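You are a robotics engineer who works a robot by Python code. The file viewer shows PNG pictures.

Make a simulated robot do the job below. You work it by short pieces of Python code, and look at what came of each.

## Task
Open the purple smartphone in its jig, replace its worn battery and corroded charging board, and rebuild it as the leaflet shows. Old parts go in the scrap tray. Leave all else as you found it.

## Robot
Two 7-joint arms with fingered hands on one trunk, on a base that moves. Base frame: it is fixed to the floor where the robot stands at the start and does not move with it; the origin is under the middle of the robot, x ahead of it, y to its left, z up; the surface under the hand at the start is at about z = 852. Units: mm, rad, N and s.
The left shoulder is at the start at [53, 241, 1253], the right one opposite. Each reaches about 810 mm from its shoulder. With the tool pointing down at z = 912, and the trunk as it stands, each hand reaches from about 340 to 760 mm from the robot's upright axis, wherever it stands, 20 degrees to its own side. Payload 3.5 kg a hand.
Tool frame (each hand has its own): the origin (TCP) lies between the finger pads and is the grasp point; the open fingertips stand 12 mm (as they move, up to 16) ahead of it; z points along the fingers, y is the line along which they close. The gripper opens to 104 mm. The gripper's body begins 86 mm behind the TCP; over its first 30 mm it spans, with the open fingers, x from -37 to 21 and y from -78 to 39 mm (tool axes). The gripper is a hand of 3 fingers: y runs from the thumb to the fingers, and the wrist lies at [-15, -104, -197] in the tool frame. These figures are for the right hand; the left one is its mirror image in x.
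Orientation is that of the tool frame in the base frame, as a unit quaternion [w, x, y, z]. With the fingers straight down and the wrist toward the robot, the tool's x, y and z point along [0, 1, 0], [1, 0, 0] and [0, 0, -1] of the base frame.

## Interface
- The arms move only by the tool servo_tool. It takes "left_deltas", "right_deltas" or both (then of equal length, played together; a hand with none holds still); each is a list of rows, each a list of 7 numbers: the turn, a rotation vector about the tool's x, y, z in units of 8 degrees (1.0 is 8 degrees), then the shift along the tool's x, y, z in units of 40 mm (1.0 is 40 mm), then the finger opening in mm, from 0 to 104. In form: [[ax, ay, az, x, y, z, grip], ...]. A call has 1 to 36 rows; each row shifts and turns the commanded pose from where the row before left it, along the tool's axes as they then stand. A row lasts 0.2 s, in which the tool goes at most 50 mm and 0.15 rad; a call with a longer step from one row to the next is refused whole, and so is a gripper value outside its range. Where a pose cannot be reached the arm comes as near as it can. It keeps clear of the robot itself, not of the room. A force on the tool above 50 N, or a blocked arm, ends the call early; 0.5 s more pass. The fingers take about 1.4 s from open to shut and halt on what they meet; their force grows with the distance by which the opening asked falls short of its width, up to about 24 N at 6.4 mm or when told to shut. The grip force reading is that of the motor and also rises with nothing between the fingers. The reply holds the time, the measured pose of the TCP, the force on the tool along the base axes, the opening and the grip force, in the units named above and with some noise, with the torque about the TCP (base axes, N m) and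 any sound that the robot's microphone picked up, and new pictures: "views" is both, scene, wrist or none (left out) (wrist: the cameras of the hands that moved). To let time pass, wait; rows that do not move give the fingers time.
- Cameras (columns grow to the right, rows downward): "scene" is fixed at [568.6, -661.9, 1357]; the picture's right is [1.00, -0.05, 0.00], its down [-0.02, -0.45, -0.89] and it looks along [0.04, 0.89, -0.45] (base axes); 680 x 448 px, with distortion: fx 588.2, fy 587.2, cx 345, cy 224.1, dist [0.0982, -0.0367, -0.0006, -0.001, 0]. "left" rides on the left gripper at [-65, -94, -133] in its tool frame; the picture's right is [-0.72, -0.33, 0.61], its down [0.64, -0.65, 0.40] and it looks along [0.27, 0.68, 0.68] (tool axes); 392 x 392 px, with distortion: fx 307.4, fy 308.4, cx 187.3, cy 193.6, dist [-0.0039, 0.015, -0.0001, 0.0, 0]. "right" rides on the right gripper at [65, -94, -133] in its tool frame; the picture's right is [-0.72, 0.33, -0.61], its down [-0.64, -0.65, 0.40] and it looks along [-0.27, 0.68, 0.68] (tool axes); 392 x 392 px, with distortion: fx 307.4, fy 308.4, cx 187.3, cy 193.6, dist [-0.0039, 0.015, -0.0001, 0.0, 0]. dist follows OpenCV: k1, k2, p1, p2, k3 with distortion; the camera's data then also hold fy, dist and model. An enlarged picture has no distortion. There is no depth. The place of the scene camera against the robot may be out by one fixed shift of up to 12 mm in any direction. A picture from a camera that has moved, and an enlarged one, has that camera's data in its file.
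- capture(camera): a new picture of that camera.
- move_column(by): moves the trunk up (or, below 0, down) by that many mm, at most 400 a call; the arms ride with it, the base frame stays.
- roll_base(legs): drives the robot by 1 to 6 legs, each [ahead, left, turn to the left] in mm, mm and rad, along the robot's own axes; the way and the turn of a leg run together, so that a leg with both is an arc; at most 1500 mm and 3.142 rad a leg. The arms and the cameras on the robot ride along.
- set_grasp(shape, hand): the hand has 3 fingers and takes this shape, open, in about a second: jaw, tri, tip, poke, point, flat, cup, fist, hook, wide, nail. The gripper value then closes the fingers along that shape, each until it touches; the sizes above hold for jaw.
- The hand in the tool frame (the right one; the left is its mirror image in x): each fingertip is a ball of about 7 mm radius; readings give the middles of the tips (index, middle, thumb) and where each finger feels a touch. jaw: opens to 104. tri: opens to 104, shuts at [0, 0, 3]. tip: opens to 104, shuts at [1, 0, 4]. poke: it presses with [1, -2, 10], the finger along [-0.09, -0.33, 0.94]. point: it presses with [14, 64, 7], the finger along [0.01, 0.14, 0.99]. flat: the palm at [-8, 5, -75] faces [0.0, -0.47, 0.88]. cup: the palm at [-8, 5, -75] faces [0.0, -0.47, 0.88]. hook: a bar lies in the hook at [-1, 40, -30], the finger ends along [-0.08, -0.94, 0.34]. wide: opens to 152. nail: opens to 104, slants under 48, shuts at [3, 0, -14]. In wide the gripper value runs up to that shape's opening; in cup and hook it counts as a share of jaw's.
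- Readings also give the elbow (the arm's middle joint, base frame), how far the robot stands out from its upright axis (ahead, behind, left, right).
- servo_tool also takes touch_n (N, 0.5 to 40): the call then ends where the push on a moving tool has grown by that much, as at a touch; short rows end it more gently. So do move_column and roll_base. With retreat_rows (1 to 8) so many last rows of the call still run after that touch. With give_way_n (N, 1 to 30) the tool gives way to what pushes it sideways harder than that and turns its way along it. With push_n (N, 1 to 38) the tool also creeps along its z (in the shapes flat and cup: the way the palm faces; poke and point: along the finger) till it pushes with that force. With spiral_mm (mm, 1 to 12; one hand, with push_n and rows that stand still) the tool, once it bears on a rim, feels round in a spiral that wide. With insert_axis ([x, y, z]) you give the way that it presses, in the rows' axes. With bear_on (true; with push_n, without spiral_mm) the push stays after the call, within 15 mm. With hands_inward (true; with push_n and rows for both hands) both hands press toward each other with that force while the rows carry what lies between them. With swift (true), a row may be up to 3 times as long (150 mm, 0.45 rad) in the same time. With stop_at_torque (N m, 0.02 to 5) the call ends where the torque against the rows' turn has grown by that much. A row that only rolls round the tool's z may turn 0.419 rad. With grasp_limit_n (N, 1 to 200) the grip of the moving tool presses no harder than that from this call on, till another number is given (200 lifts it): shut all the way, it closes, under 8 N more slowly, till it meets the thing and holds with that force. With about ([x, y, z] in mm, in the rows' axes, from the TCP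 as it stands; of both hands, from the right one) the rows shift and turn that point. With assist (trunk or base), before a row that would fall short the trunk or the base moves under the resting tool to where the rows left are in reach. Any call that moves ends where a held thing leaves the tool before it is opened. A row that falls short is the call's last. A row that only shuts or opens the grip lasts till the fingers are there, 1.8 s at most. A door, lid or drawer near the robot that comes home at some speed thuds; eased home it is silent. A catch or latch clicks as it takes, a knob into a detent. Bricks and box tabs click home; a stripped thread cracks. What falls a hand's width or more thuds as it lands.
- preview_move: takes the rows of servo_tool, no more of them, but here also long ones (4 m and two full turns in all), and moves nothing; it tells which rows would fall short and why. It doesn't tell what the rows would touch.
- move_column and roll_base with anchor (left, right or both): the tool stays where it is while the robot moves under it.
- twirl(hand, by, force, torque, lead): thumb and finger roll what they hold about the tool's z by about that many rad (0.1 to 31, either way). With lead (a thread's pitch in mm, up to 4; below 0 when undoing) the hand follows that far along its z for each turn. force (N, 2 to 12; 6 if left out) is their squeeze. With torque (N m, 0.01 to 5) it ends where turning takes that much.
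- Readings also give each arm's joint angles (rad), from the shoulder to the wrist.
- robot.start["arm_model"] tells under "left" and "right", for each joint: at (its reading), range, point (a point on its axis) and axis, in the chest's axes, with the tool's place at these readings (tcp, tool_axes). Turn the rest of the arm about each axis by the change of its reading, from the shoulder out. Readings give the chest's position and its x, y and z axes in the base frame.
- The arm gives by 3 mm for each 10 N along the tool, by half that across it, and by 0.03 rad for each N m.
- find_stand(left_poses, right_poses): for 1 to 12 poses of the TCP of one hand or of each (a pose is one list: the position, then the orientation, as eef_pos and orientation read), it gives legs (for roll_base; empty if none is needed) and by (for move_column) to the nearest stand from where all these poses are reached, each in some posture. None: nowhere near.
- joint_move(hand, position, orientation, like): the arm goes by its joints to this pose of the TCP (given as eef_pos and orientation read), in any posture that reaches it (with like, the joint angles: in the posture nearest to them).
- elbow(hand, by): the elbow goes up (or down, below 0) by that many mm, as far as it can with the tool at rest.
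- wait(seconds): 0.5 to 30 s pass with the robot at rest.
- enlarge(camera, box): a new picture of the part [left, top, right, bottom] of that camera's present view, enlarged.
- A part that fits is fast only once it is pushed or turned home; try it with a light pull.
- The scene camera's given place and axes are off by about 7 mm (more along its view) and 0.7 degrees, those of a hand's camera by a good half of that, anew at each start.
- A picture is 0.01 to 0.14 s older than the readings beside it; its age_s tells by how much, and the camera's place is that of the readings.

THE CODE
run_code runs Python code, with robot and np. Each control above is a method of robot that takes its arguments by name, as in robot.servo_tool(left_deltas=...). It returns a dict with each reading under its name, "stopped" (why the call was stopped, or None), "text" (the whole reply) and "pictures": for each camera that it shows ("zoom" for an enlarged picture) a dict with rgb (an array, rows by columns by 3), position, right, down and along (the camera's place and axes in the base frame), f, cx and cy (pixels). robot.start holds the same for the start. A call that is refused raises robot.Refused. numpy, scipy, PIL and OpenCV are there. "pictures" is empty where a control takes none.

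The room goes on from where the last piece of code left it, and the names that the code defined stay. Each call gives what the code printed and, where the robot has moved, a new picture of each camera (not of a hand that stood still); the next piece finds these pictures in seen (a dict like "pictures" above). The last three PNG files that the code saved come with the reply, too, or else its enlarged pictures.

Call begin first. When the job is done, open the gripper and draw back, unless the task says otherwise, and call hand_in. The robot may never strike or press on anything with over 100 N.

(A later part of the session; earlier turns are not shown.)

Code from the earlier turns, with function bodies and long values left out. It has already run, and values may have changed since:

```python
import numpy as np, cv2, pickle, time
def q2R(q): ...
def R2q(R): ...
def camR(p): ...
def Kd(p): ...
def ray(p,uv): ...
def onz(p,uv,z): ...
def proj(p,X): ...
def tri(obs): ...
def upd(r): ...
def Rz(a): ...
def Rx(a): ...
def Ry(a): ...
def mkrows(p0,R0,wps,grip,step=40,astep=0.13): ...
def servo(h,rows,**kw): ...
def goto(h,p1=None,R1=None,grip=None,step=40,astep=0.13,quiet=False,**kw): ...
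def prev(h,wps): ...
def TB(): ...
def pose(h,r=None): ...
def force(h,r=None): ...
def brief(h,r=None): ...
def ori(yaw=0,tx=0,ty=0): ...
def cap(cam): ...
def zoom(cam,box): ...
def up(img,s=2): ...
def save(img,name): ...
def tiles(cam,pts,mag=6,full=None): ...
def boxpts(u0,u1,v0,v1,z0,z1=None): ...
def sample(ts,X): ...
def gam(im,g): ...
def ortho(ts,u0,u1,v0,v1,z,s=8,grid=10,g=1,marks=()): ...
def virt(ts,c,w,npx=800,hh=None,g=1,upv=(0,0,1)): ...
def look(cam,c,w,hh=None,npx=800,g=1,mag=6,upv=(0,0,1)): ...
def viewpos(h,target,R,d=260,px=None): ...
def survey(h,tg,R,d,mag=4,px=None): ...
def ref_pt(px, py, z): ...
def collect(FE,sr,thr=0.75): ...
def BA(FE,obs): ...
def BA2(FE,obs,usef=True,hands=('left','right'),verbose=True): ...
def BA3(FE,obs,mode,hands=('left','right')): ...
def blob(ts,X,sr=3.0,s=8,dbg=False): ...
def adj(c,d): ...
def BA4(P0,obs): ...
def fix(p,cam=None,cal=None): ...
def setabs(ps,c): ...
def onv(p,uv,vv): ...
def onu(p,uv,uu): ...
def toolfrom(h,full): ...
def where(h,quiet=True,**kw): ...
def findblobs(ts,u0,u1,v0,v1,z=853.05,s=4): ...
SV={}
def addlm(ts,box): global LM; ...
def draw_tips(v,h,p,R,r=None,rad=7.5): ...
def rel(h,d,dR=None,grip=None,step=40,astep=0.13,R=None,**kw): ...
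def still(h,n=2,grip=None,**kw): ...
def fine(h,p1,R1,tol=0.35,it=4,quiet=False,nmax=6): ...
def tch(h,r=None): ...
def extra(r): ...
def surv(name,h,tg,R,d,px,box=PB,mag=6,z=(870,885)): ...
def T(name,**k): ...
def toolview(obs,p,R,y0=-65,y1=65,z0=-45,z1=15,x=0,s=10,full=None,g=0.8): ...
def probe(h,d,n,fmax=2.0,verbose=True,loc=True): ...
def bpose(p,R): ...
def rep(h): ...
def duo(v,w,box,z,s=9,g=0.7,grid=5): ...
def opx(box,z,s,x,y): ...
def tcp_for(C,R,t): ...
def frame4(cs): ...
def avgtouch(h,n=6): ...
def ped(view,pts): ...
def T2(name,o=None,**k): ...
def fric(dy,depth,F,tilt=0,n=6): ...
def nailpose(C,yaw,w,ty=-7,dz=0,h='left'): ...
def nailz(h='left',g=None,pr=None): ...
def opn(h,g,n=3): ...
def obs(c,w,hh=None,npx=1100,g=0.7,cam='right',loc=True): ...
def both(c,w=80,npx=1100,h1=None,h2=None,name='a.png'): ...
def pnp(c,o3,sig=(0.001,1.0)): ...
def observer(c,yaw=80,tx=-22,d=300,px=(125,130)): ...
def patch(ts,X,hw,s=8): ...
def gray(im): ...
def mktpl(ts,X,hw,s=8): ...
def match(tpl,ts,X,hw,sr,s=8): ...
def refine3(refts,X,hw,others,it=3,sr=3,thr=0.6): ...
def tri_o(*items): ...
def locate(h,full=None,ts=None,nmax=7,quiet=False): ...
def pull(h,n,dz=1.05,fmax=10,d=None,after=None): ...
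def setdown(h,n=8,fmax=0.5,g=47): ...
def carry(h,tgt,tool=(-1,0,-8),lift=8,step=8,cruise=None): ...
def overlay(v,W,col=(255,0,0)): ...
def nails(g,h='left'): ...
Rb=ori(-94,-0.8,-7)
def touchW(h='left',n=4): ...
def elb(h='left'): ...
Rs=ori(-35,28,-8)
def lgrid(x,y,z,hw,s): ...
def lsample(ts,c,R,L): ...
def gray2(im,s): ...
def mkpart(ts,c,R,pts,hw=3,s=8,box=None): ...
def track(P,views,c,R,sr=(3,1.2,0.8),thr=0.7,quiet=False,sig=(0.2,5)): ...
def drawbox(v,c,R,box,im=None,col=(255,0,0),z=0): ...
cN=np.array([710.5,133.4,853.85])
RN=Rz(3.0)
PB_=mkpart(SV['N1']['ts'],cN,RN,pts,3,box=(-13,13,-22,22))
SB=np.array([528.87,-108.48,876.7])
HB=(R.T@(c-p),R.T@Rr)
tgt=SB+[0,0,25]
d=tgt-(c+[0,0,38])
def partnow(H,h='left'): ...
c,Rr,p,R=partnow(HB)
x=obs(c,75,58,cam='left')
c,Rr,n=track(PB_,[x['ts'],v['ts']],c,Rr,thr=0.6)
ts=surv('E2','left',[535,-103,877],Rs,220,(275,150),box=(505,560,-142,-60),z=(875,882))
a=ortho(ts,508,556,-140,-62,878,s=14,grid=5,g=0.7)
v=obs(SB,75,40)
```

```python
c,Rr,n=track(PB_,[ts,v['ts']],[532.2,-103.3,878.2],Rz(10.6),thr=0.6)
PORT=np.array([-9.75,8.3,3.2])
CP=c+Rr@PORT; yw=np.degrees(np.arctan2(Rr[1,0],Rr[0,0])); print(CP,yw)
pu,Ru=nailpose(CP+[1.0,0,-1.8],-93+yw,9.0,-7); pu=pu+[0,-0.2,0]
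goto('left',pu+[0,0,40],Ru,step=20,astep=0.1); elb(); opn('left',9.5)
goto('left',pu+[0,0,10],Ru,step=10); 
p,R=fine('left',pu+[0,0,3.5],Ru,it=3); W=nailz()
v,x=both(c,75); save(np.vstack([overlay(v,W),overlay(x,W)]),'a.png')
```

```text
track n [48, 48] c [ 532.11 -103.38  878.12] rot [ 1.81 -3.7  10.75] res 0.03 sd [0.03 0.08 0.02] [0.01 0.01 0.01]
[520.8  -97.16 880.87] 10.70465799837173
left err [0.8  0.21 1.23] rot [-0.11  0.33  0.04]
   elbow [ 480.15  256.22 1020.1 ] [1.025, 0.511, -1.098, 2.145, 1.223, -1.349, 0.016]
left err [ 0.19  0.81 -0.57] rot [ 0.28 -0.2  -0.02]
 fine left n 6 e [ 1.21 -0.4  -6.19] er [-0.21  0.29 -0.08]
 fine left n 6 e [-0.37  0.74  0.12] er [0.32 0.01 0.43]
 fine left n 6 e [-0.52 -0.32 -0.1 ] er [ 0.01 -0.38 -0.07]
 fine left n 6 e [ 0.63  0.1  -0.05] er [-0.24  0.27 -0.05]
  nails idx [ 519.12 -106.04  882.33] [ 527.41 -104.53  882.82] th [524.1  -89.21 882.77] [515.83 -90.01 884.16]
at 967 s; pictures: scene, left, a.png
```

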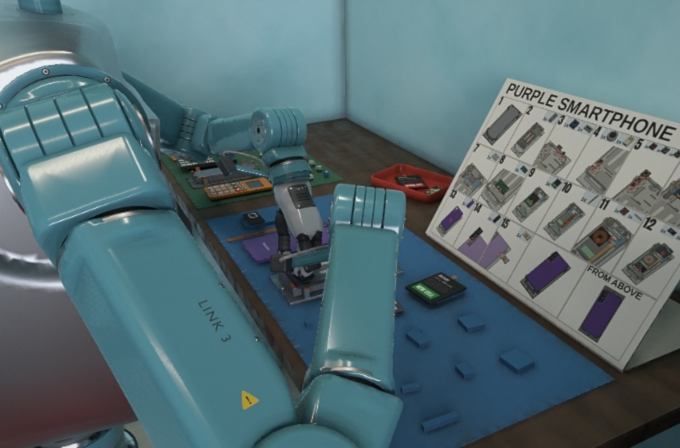

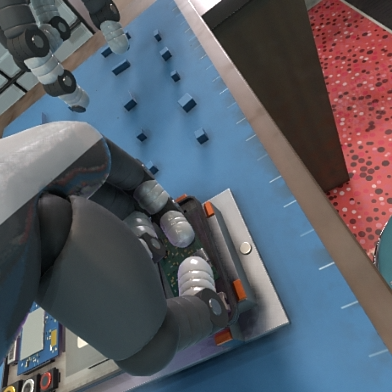

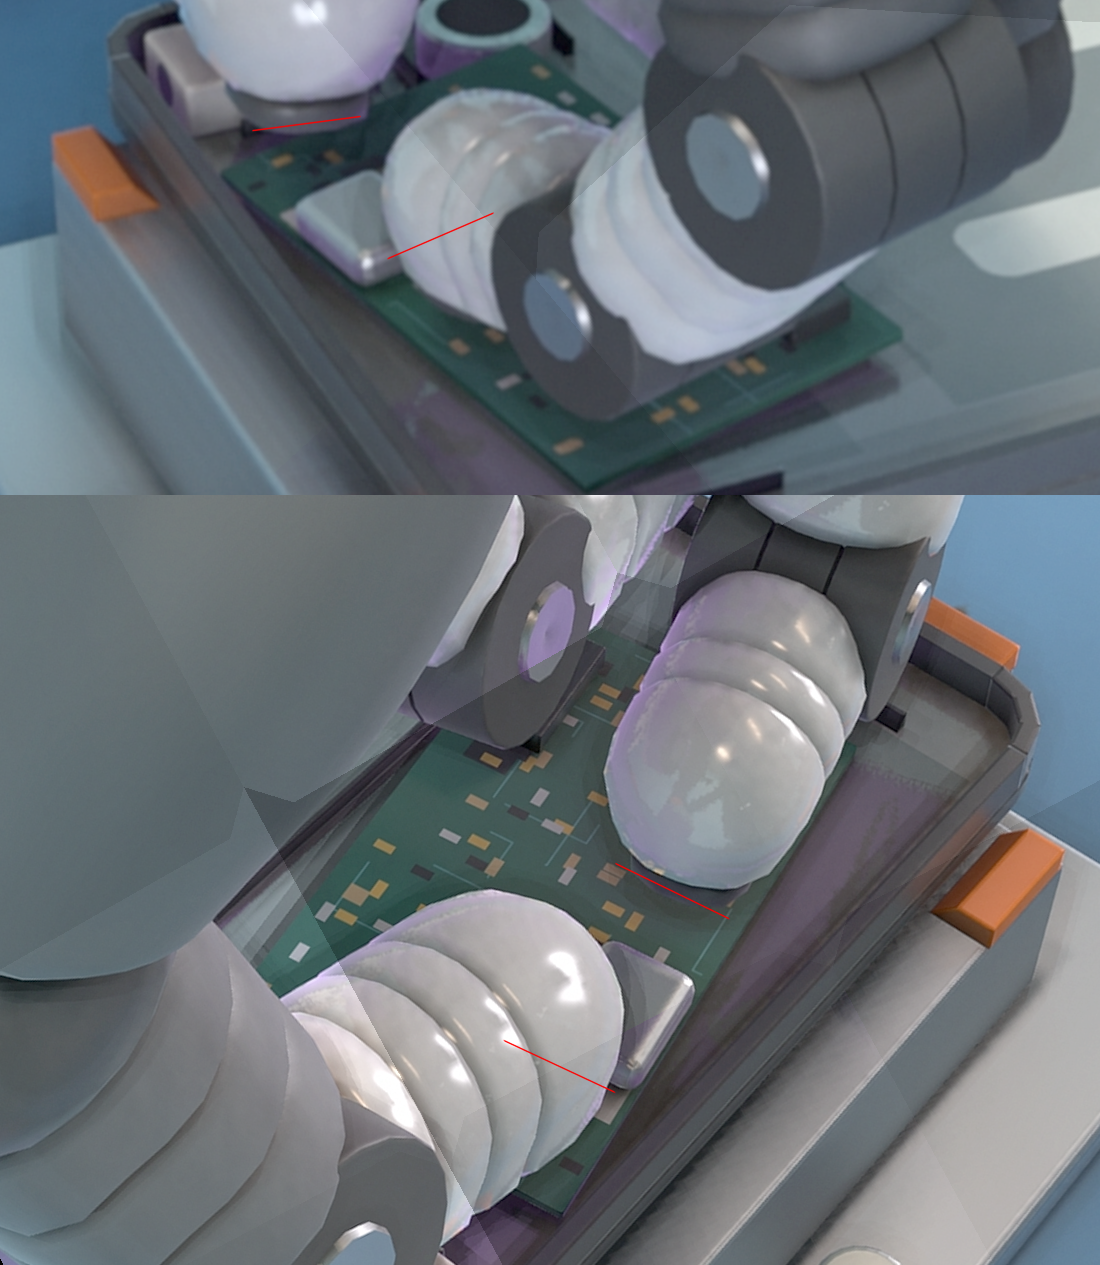

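```python
p,f=probe('left',[0,0,-1.1],3,0.5); nailz()
r=still('left',5,grip=0,grasp_limit_n=6); rep('left'); touchW(n=2)
pull('left',3,fmax=3)
touchW(n=2)
def meas(P,c,Rr,w=75,thr=0.6,sr=(3,1.2,0.8),seat=None,h2=0.75,name='a.png'):
    v=obs(c,w,w*0.52); x=obs(c,w,w*h2,cam='left')
    c,Rr,n=track(P,[x['ts'],v['ts']],c,Rr,thr=thr,sr=sr)
    a=drawbox(v,c,Rr,P['box']); b=drawbox(x,c,Rr,P['box'])
    if seat is not None: a=drawbox(v,seat,np.eye(3),P['box'],a,(255,255,0)); b=drawbox(x,seat,np.eye(3),P['box'],b,(255,255,0))
    save(np.vstack([a,b]),name); p,R=toolfrom('left',fix(x['ts'][0])); return c,Rr,p,R,n
c,Rr,p,R,n=meas(PB_,c+[0,0,2.5],Rr,seat=SB)
```

```text
0 [523.6  -97.85 873.44] F [ 0.33 -0.14  0.04] gap 10.6 None
   1 [523.55 -97.86 872.34] F [ 0.15 -0.08  0.02] gap 10.6 None
   2 [523.6  -97.83 871.23] F [ 0.11 -0.21  0.24] gap 10.6 None
  nails idx [ 519.19 -105.89  879.12] [ 527.47 -104.38  879.61] th [524.16 -89.06 879.54] [515.89 -89.86 880.93]
   left p [524.8  -98.44 871.8 ] F [ 0.01 -0.3   0.37] gap 3.4 gf 5.6 [[-0.6, 1.7, -6.8], None, [-1.5, -7.2, -8.0]]
   idx [-1.1   2.35 -7.6 ] mid None th [-1.35 -6.95 -8.4 ] F [-0.06 -0.79 -0.08] gap,gf [2.9  6.15] tips [ -3.9   9.  -13.5  -1.5 -11.5 -14.7]
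   tcp [523.61 -98.06 871.33] touch world [array([ 523.8, -100.8,  878.9]), None, array([522.4, -91.7, 880.2])]
   left p [524.8  -98.44 871.8 ] F [ 0.17 -1.15  0.34] gap 2.9 gf 5.7 [[-1.3, 2.5, -6.5], None, [-1.9, -6.8, -8.0]]
   left p [525.07 -98.56 871.9 ] F [ 0.28 -0.25  0.08] gap 3.1 gf 6.4 [[-1.4, 1.7, -7.0], None, [-1.1, -7.6, -8.1]]
   left p [525.34 -98.46 874.  ] F [ 0.36 -0.01 -0.47] gap 3.1 gf 5.5 [[-0.8, 1.9, -6.6], None, [-0.5, -7.0, -7.8]]
   idx [-1.05  2.05 -7.05] mid None th [-1.65 -7.6  -7.8 ] F [-0.02  0.3  -0.06] gap,gf [3.   5.65] tips [ -4.4   7.5 -13.3  -2.8 -12.6 -15.1]
   tcp [523.61 -97.85 874.21] touch world [array([ 523.7, -100.3,  881.2]), None, array([521.9, -90.8, 882.5])]
track n [7, 3] c [ 531.32 -102.08  880.42] rot [ 3.26 -0.44 10.9 ] res 0.019 sd [0.37 0.45 0.22] [0.06 0.05 0.11]
at 978 s; pictures: scene, left, a.png
```

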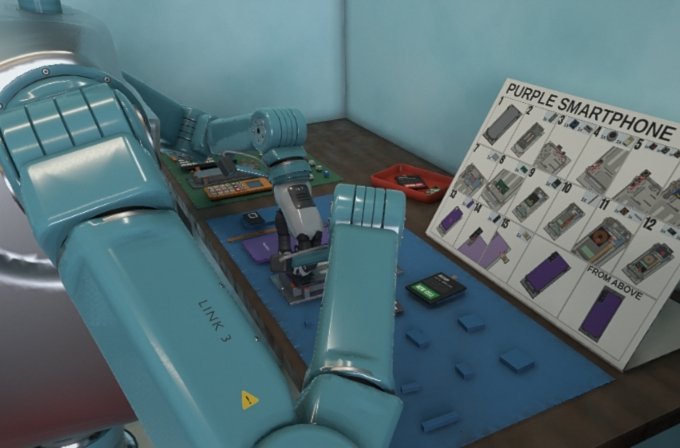

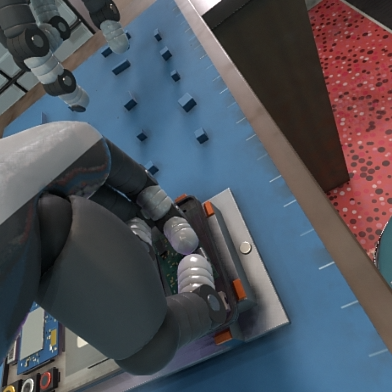

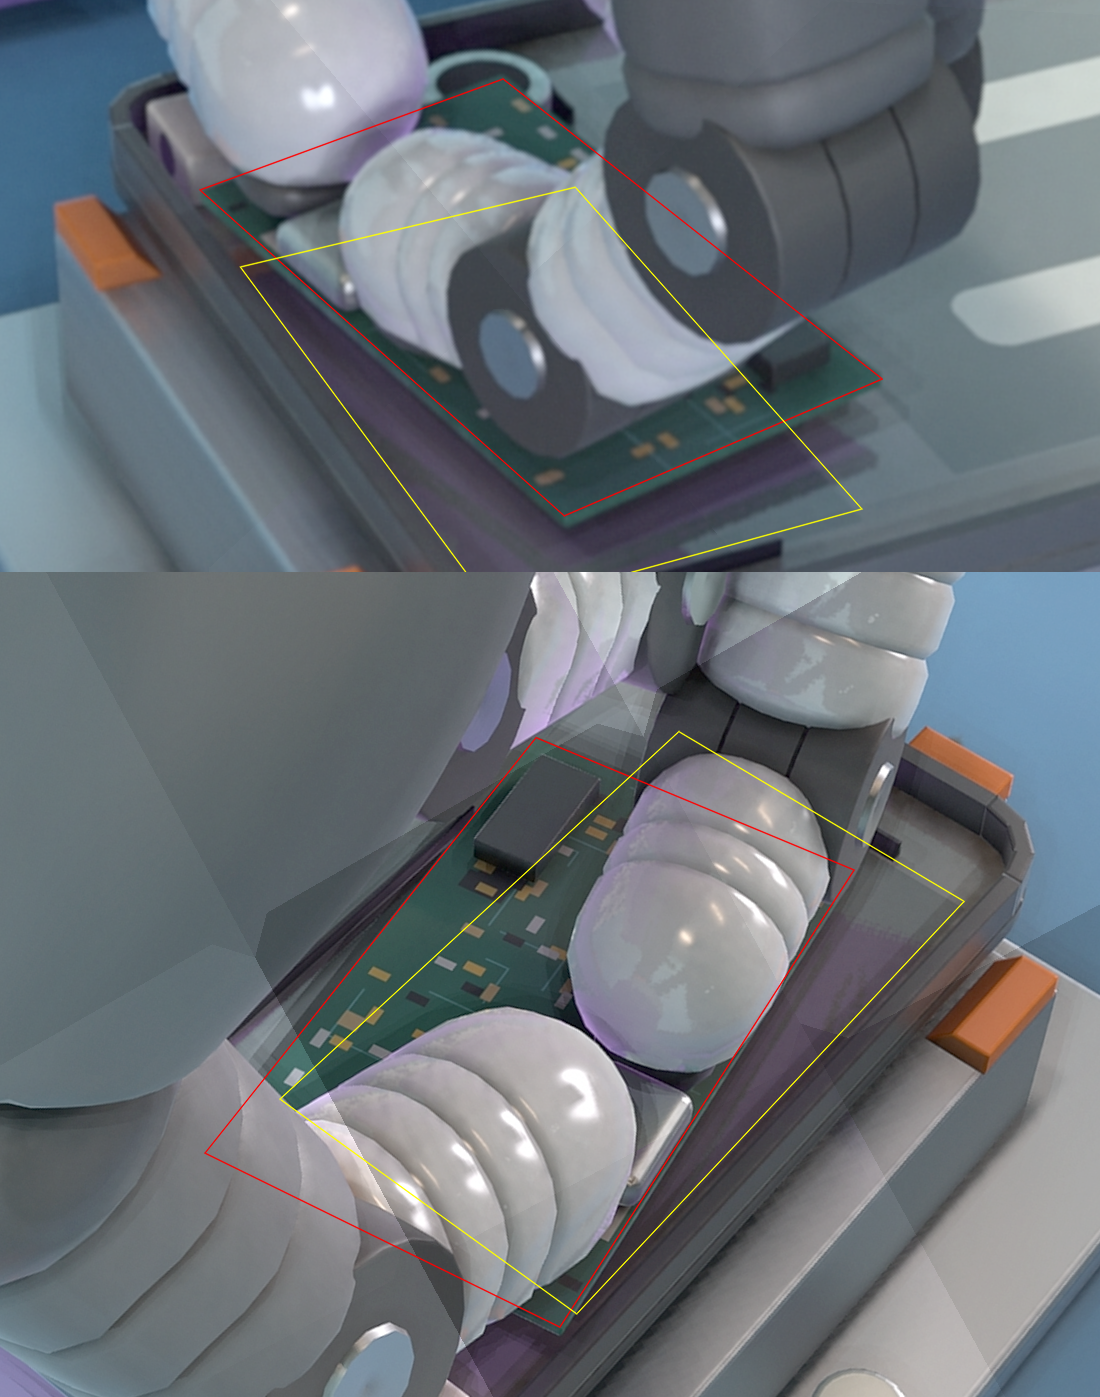

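```python
def mvpart(c,Rr,p,R,ct,Rt=None,step=2.0,astep=0.03,h='left',**kw):
    dR=np.eye(3) if Rt is None else Rt@Rr.T
    p1=np.array(ct,float)+dR@(p-c)
    r=rel(h,p1-p,dR,step=step,astep=astep,R=R,**kw)
    if not r['stopped']: r=still(h,2)
    rep(h); return np.array(ct,float),dR@Rr,r['stopped']
c,Rr,st=mvpart(c,Rr,p,R,SB+[0.6,0,3.4],Rx(1.0))
c,Rr,p,R,n=meas(PB_,c,Rr,seat=SB); print('err',c-SB)
```

```text
left p [ 524.94 -102.01  873.2 ] F [ 0.14  0.05 -0.4 ] gap 3.5 gf 6.1 [[-0.8, 2.0, -8.4], None, [-0.4, -7.5, -6.7]]
track n [7, 0] c [ 529.42 -108.13  881.03] rot [-6.25  0.35 -7.15] res 0.017 sd [0.96 1.08 0.52] [0.37 0.57 0.87]
err [0.55 0.35 4.33]
at 980 s; pictures: scene, left, a.png
```

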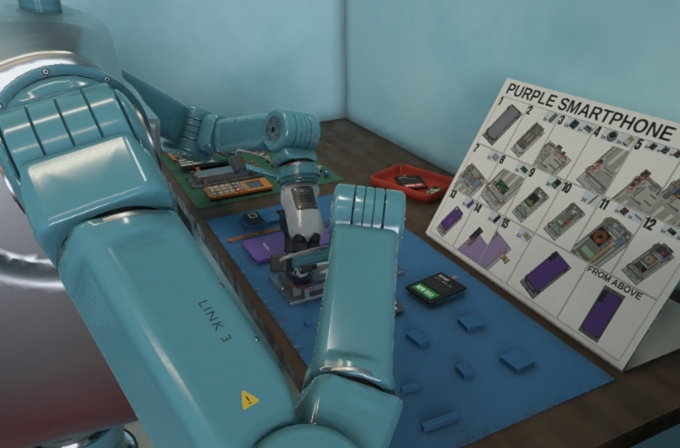

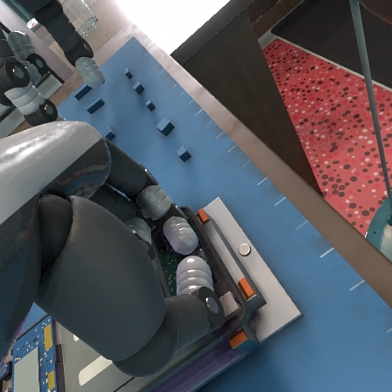

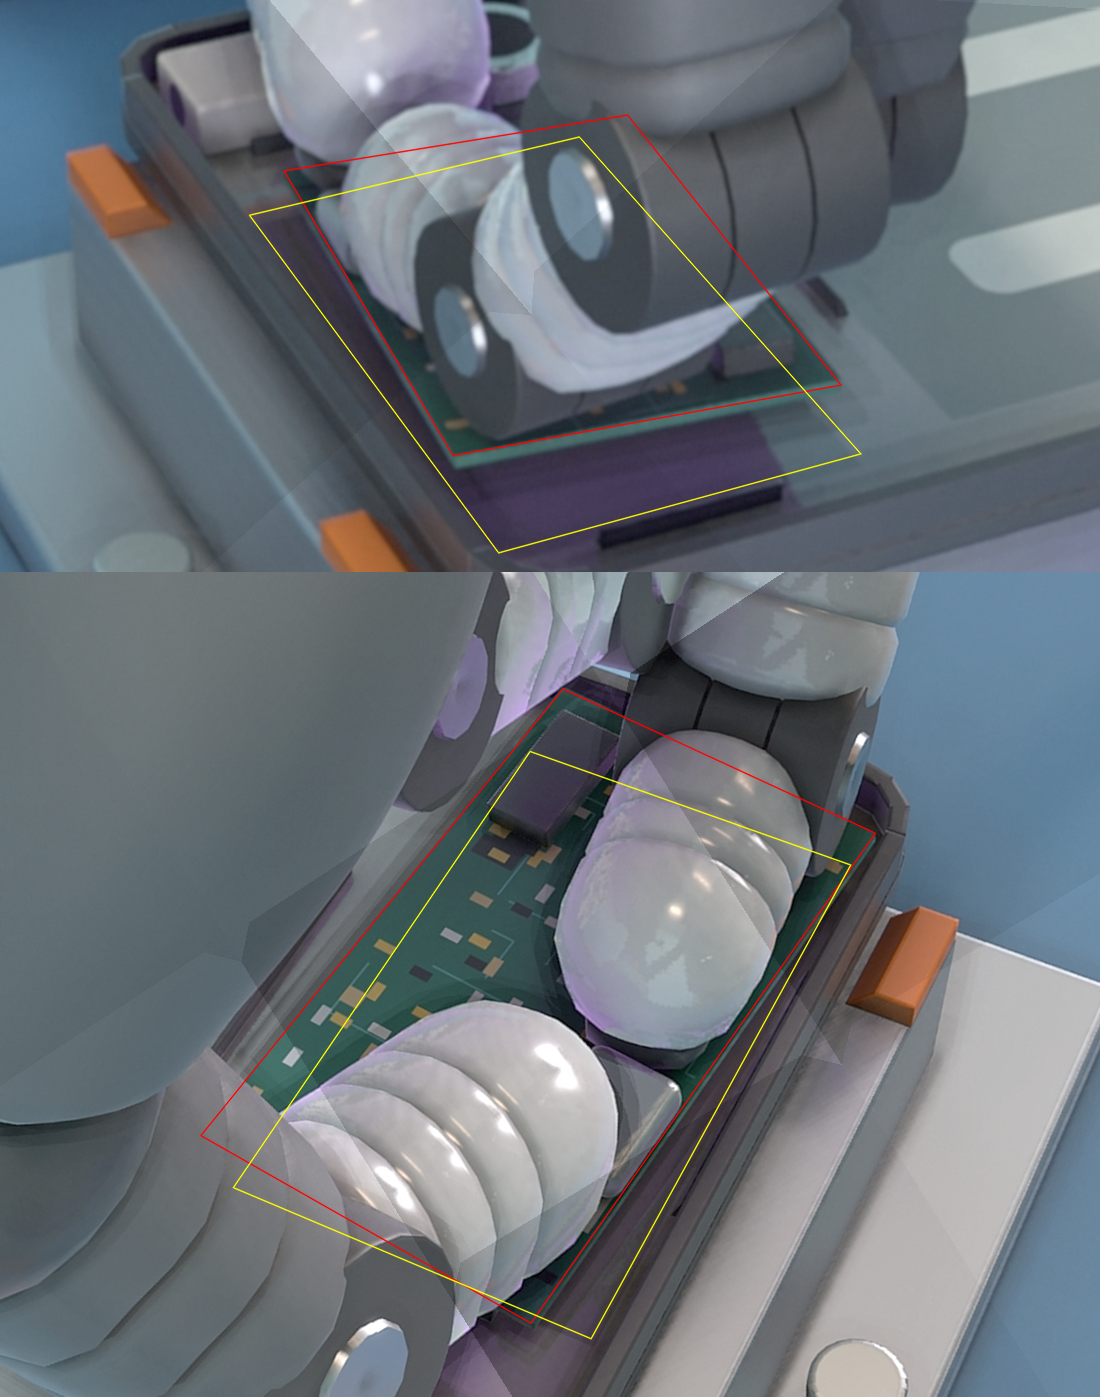

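```python
c,Rr,st=mvpart(c,Rr,p,R,SB+[0.2,0,3.0],Rx(-2.5),astep=0.02,step=1.5)
c,Rr,p,R,n=meas(PB_,c,Rr,seat=SB); print('err',c-SB)
```

```text
left p [ 523.23 -101.9   872.8 ] F [-0.16 -0.03 -0.27] gap 3.3 gf 5.8 [[-0.6, 1.7, -8.6], None, [-1.2, -6.9, -6.9]]
track n [7, 1] c [ 528.27 -109.03  879.92] rot [-2.61  0.1  -0.09] res 0.016 sd [0.37 1.02 0.23] [0.05 0.08 0.18]
err [-0.6  -0.55  3.22]
at 982 s; pictures: scene, left, a.png
```

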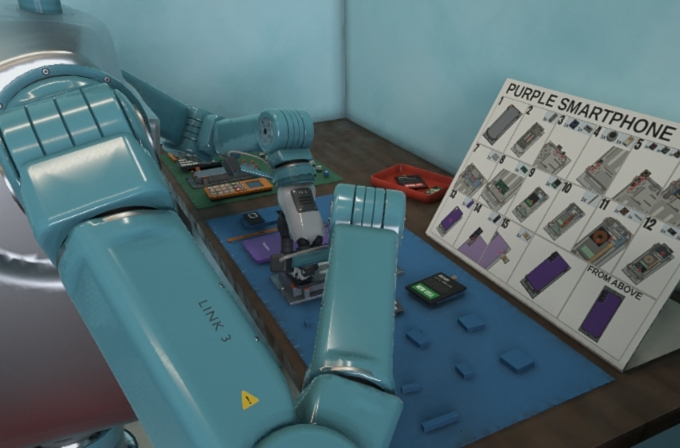

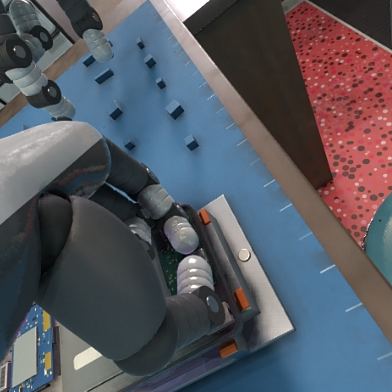

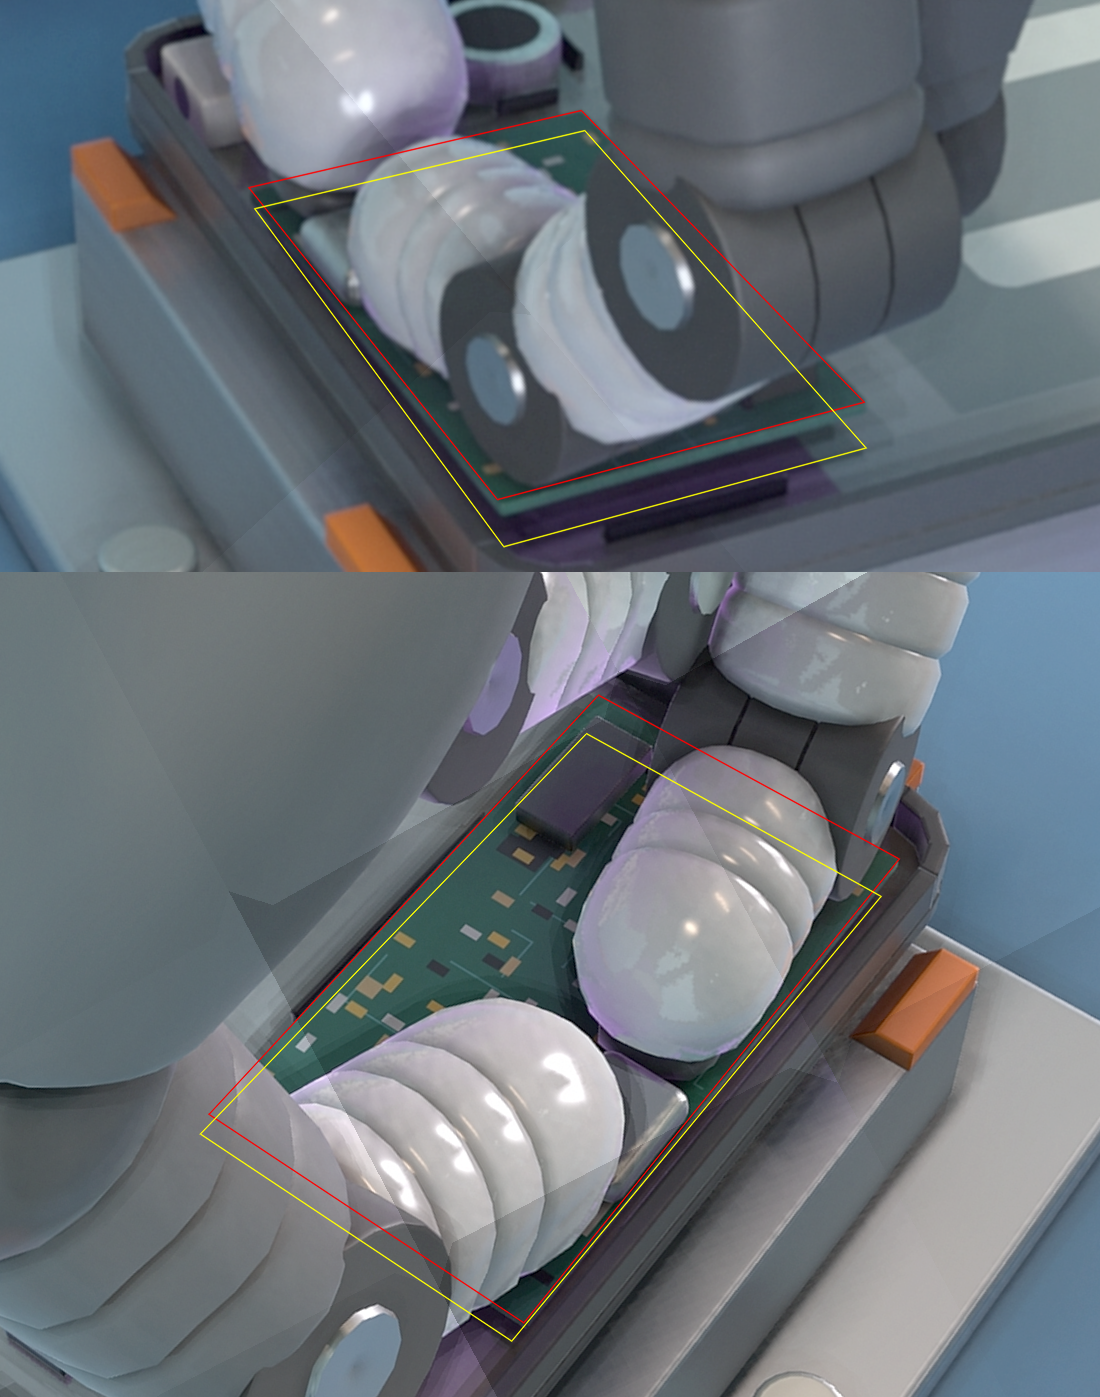

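```python
c,Rr,st=mvpart(c,Rr,p,R,SB+[-0.05,-0.1,1.7],Rx(-1.2),astep=0.03,step=3)
c,Rr,p,R,n=meas(PB_,c,Rr,seat=SB); print('err',c-SB)
```

```text
left p [ 524.32 -102.39  871.  ] F [-0.2  -0.35 -0.17] gap 3.3 gf 5.7 [[-1.0, 1.7, -8.1], None, [-0.7, -6.9, -7.7]]
track n [7, 2] c [ 528.97 -108.85  878.01] rot [-0.54  0.6  -0.22] res 0.03 sd [0.36 1.05 0.22] [0.04 0.07 0.18]
err [ 0.1  -0.37  1.31]
at 984 s; pictures: scene, a.png
```

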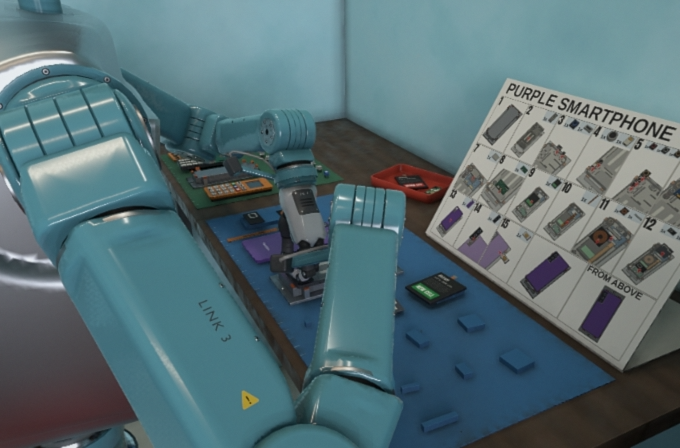

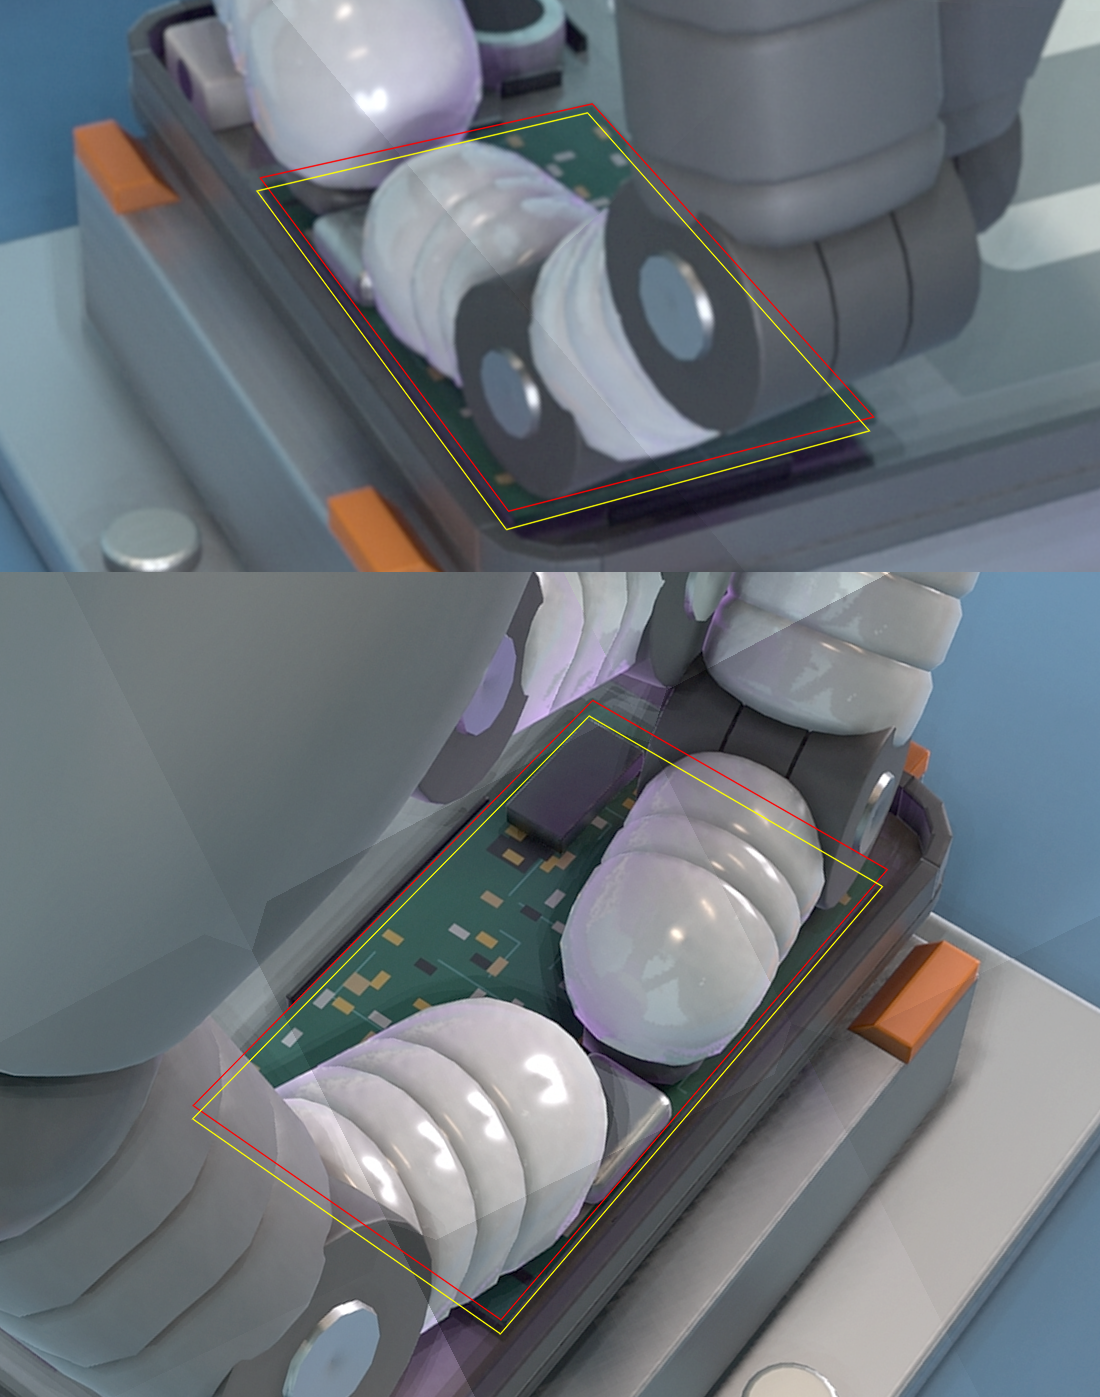

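```python
def press(h,n,fmax,dz=1.05,d=None):
    for i in range(n):
        r=rel(h,[0,0,-dz] if d is None else d); heard='heard' in r['text']; extra(r)
        if r['stopped']: return 'stopped'
        r=still(h,3); rep(h); heard|='heard' in r['text']
        if heard: return 'heard'
        if force(h)[2]>fmax: return 'force'
print(press('left',3,3.5,d=[0,0.1,-1.05]))
c,Rr,p,R,n=meas(PB_,c,Rr,seat=SB); print('err',c-SB)
```

```text
left p [ 523.3  -102.48  869.5 ] F [ 0.17 -0.06  0.43] gap 2.9 gf 6.1 [[-1.2, 1.9, -6.6], None, [-1.2, -6.8, -6.5]]
  >> heard: snap
   left p [ 523.48 -102.56  869.2 ] F [ 0.79 -0.02  2.26] gap 3.0 gf 6.0 [[-1.5, 2.9, -7.0], None, [-1.2, -7.1, -7.0]]
heard
track n [7, 2] c [ 528.8  -108.48  876.79] rot [0.24 0.41 1.39] res 0.013 sd [0.33 0.99 0.19] [0.04 0.06 0.17]
err [-0.07 -0.    0.09]
at 986 s; pictures: scene, a.png
```

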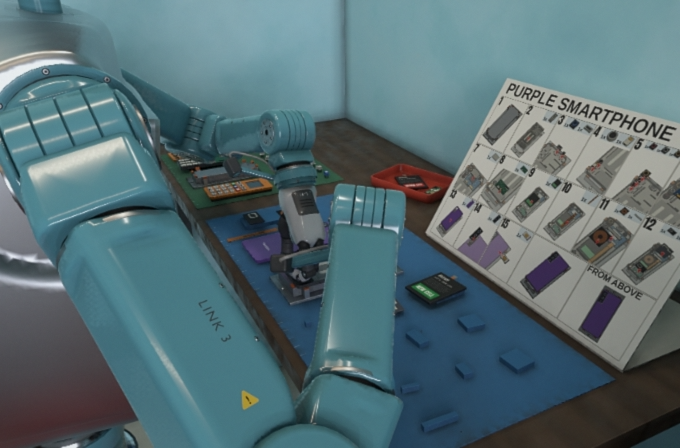

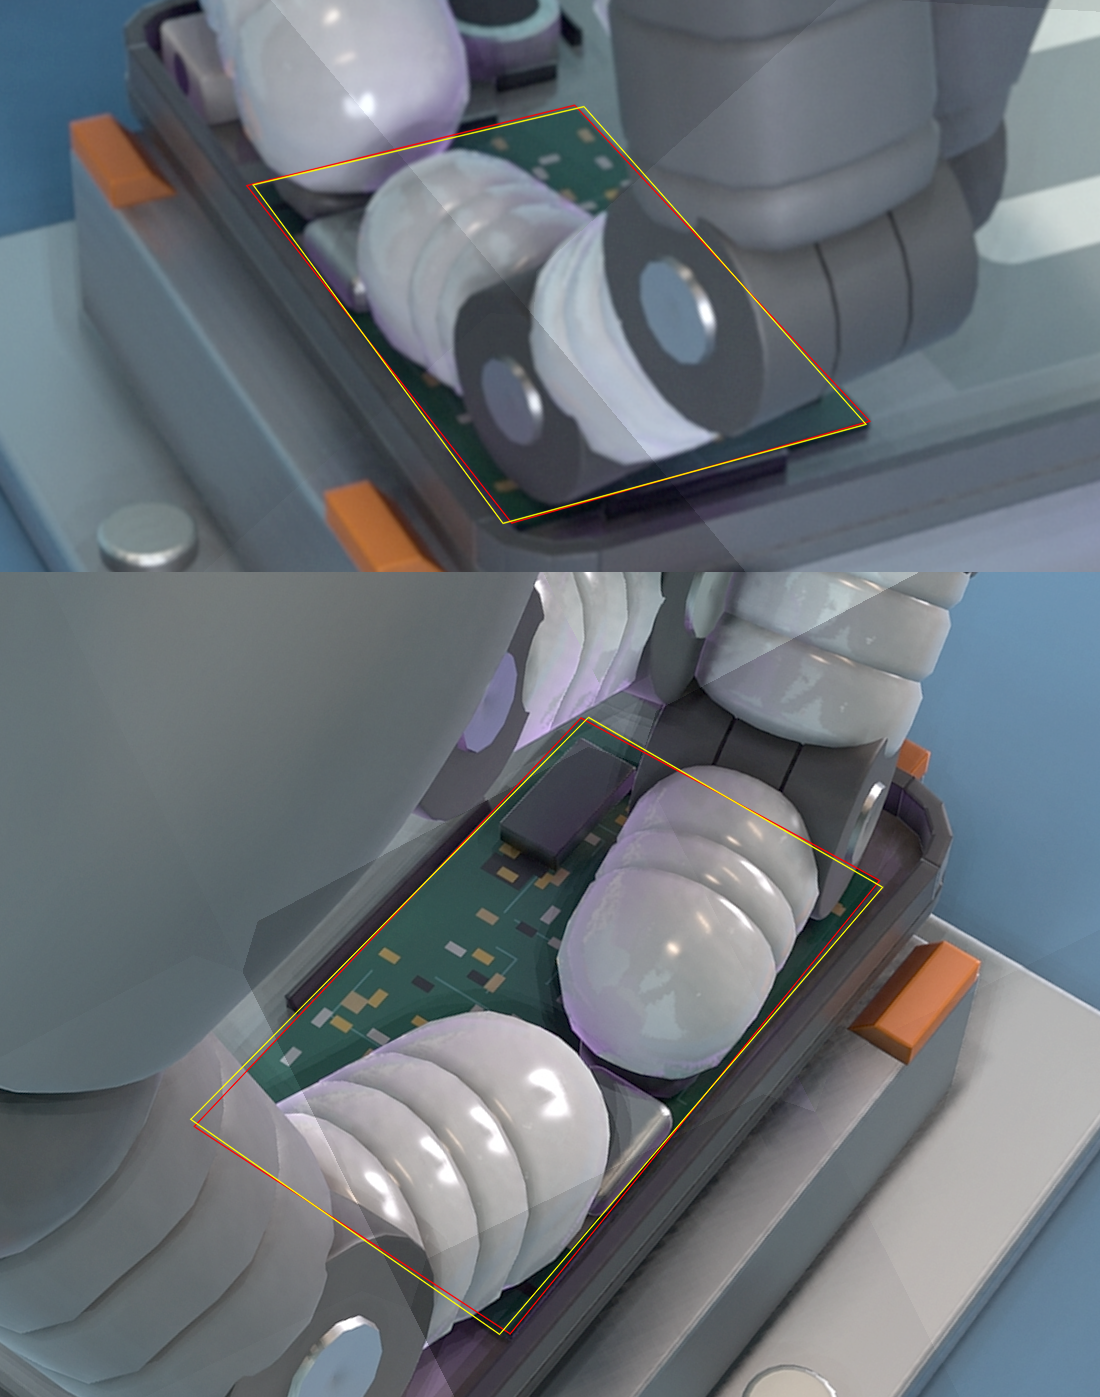

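```python
r=opn('left',9); rep('left')
rel('left',[0,0,8],step=2); rel('left',[0,0,35],step=10)
ts=surv('E3','left',[560,-103,877],Rs,220,(275,150),box=(505,640,-142,-60),z=(875,882)); elb()
v=obs(SB,75,40)
c,Rr,n=track(PB_,[ts,v['ts']],SB,np.eye(3),thr=0.6); print(c-SB)
save(ortho(ts,508,640,-140,-62,877.2,s=8,grid=5,g=0.7),'a.png')
# move the observer out of the way, to the right of the new battery
NB=np.array([705,-213,865.65])
rel('right',[0,-60,40]); observer(NB,60,-15,300); elb('right')
ts=surv('N2','left',NB,Rs,220,(275,150),box=(660,760,-250,-175),z=(860,867)); elb()
save(ortho(ts,660,760,-252,-174,865.65,s=10,grid=5,g=0.7),'b.png')
```

```text
left p [ 522.93 -102.31  868.9 ] F [0.44 0.05 1.79] gap 7.6 gf 0.1 [[-5.7, 13.1, -6.5], None, None]
locate left n 7 d [ 0.32  0.58 -1.45] rot [-0.16  0.07 -0.06] res 0.08 [np.int64(27), np.int64(29), np.int64(44), np.int64(9), np.int64(3), np.int64(14), np.int64(4)]
cam [ 540.76  -50.79 1084.06]
   elbow [ 499.59  259.39 1053.3 ] [1.164, 0.52, -1.086, 1.995, 1.185, -1.719, 0.75]
track n [48, 48] c [ 528.86 -108.45  876.81] rot [0.04 0.07 1.37] res 0.02 sd [0.04 0.08 0.02] [0.   0.01 0.01]
[-0.01  0.03  0.11]
observer tcp [ 694.67 -365.46  906.88] cam [ 575.77 -441.4  1011.02]
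   elbow [ 370.18 -581.23 1025.9 ] [0.581, 0.922, -0.382, 1.737, 1.597, -1.086, -0.761]
locate left n 4 d [-0.15  0.4   0.32] rot [-0.01  0.02 -0.04] res 0.03 [np.int64(32), np.int64(1), np.int64(3), np.int64(0)]
cam [ 685.98 -161.77 1073.73]
   elbow [ 547.24  100.07 1099.9 ] [1.384, -0.024, -1.133, 0.97, 1.107, -1.541, 0.344]
at 997 s; pictures: scene, right, left, a.png, b.png
```

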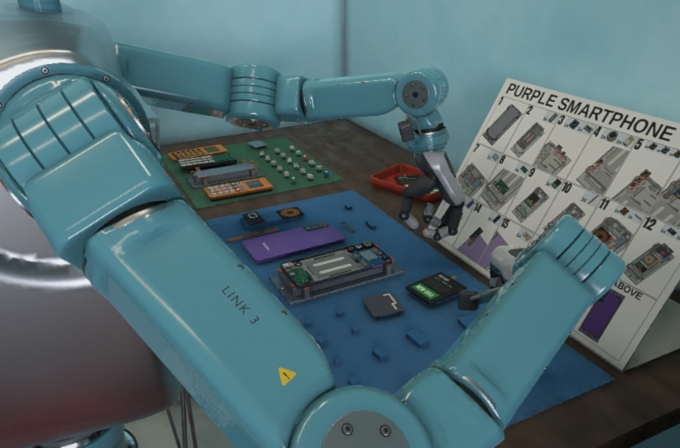

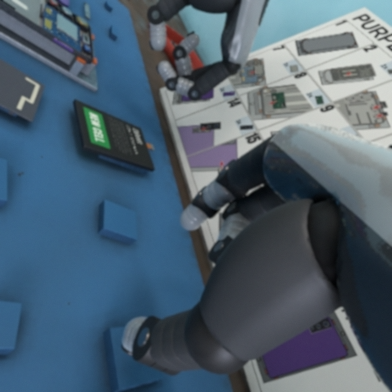

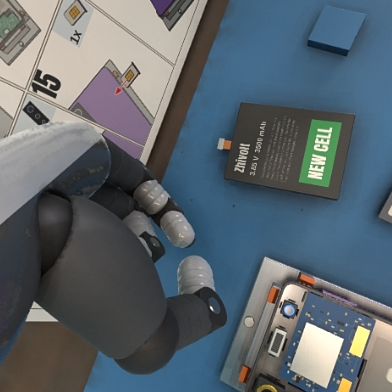

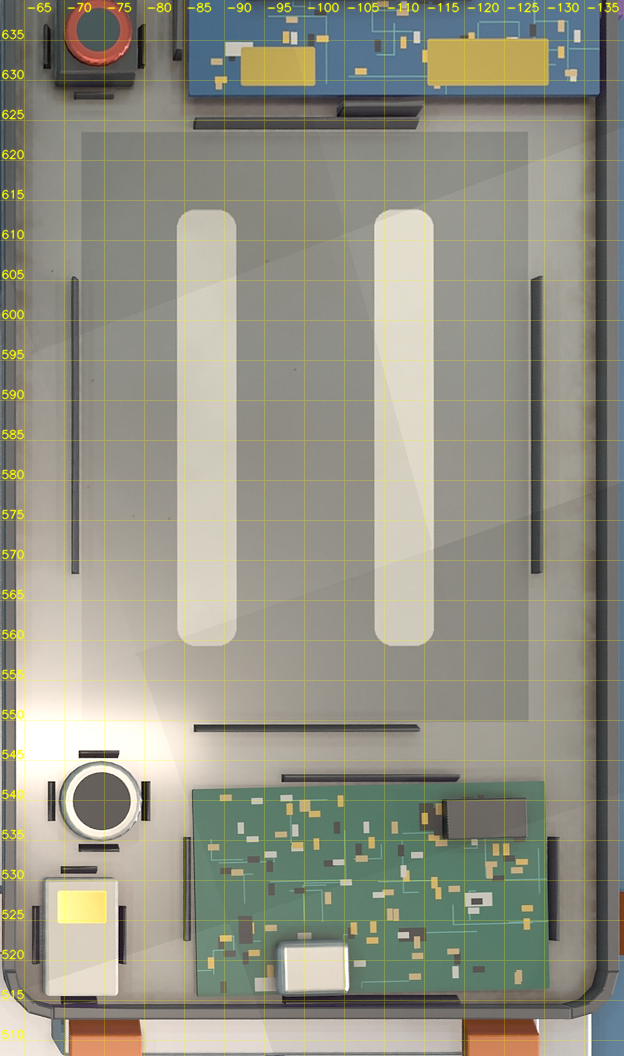

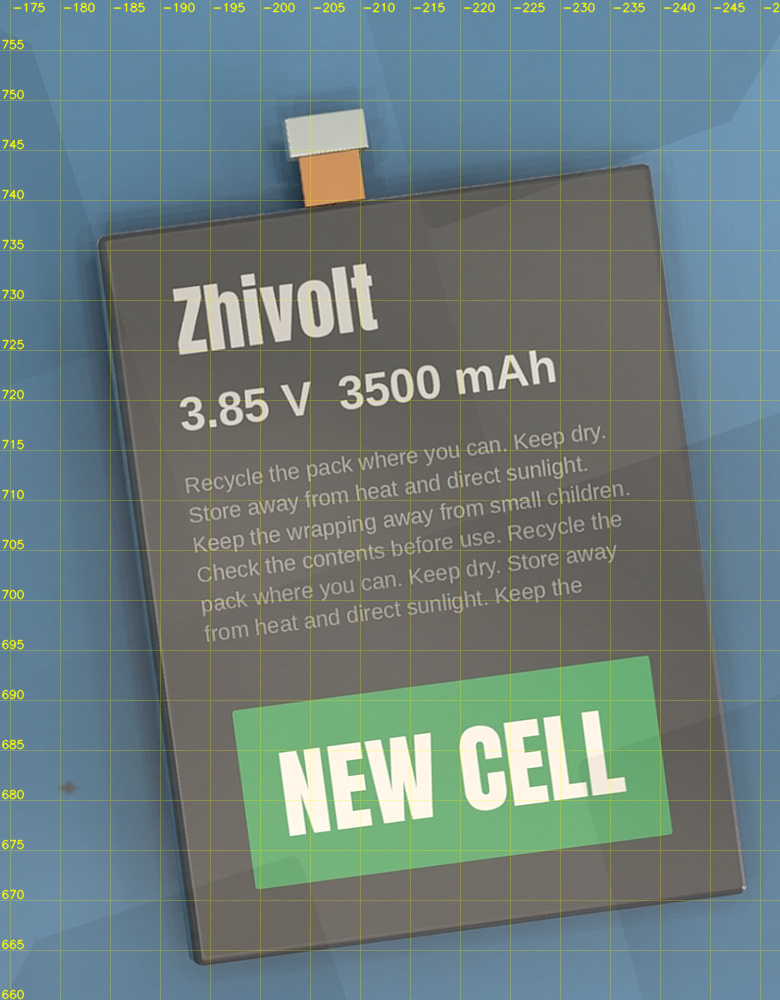

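```python
cB=np.array([703.55,-216.15,865.65]); RB=Rz(7.4)
pts=[(x,y,0) for x in (-26,-21,-16,-3,2,7,13,17,24,28) for y in np.arange(-20,21,5)]
PBat=mkpart(SV['N2']['ts'],cB,RB,pts,3.5,box=(-36.75,36.75,-27.8,27.8))
v=obs(cB,110,60); c,Rr,n=track(PBat,[SV['N2']['ts'],v['ts']],cB,RB,thr=0.6)
Rg=Rz(7.4)@Rb; pg=c+Rz(7.4)@np.array([-2.55,-1.1,-8.0]); print(pg)
goto('left',pg+[0,0,50],Rg,step=20,astep=0.1); elb(); opn('left',44); opn('left',51.5); rep('left')
goto('left',pg+[0,0,12],Rg,step=10)
p,R=fine('left',pg+[0,0,4.5],Rg,it=3)
c,Rr,p,R,n=meas(PBat,c,Rr,w=110)
```

```text
part with 73 of 90 patches
track n [73, 73] c [ 703.56 -216.14  865.74] rot [0.02 0.05 7.39] res 0.023 sd [0.03 0.02 0.01] [0.   0.   0.01]
[ 701.17 -217.56  857.74]
left err [ 1.5  -1.77 -0.04] rot [ 0.26 -0.12 -0.01]
   elbow [ 545.24   95.16 1090.3 ] [1.356, -0.035, -1.211, 0.969, 1.541, -1.18, -0.634]
   left p [ 702.63 -219.2   907.6 ] F [0.02 0.05 0.09] gap 51.2 gf 0.1 None
left err [ 0.36 -0.16 -0.24] rot [-0.26  0.21  0.13]
 fine left n 6 e [ 1.69  0.19 -7.65] er [ 0.18 -0.22 -0.07]
 fine left n 6 e [ 0.29 -0.24  0.41] er [-0.27 -0.07  0.01]
 fine left n 6 e [-0.13 -0.47  0.15] er [0.41 0.23 0.  ]
 fine left n 6 e [0.52 0.57 0.36] er [-0.27 -0.06  0.01]
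track n [62, 62] c [ 703.57 -216.1   865.75] rot [-0.03  0.01  7.41] res 0.036 sd [0.03 0.02 0.01] [0.   0.01 0.01]
at 1005 s; pictures: scene, left, a.png
```

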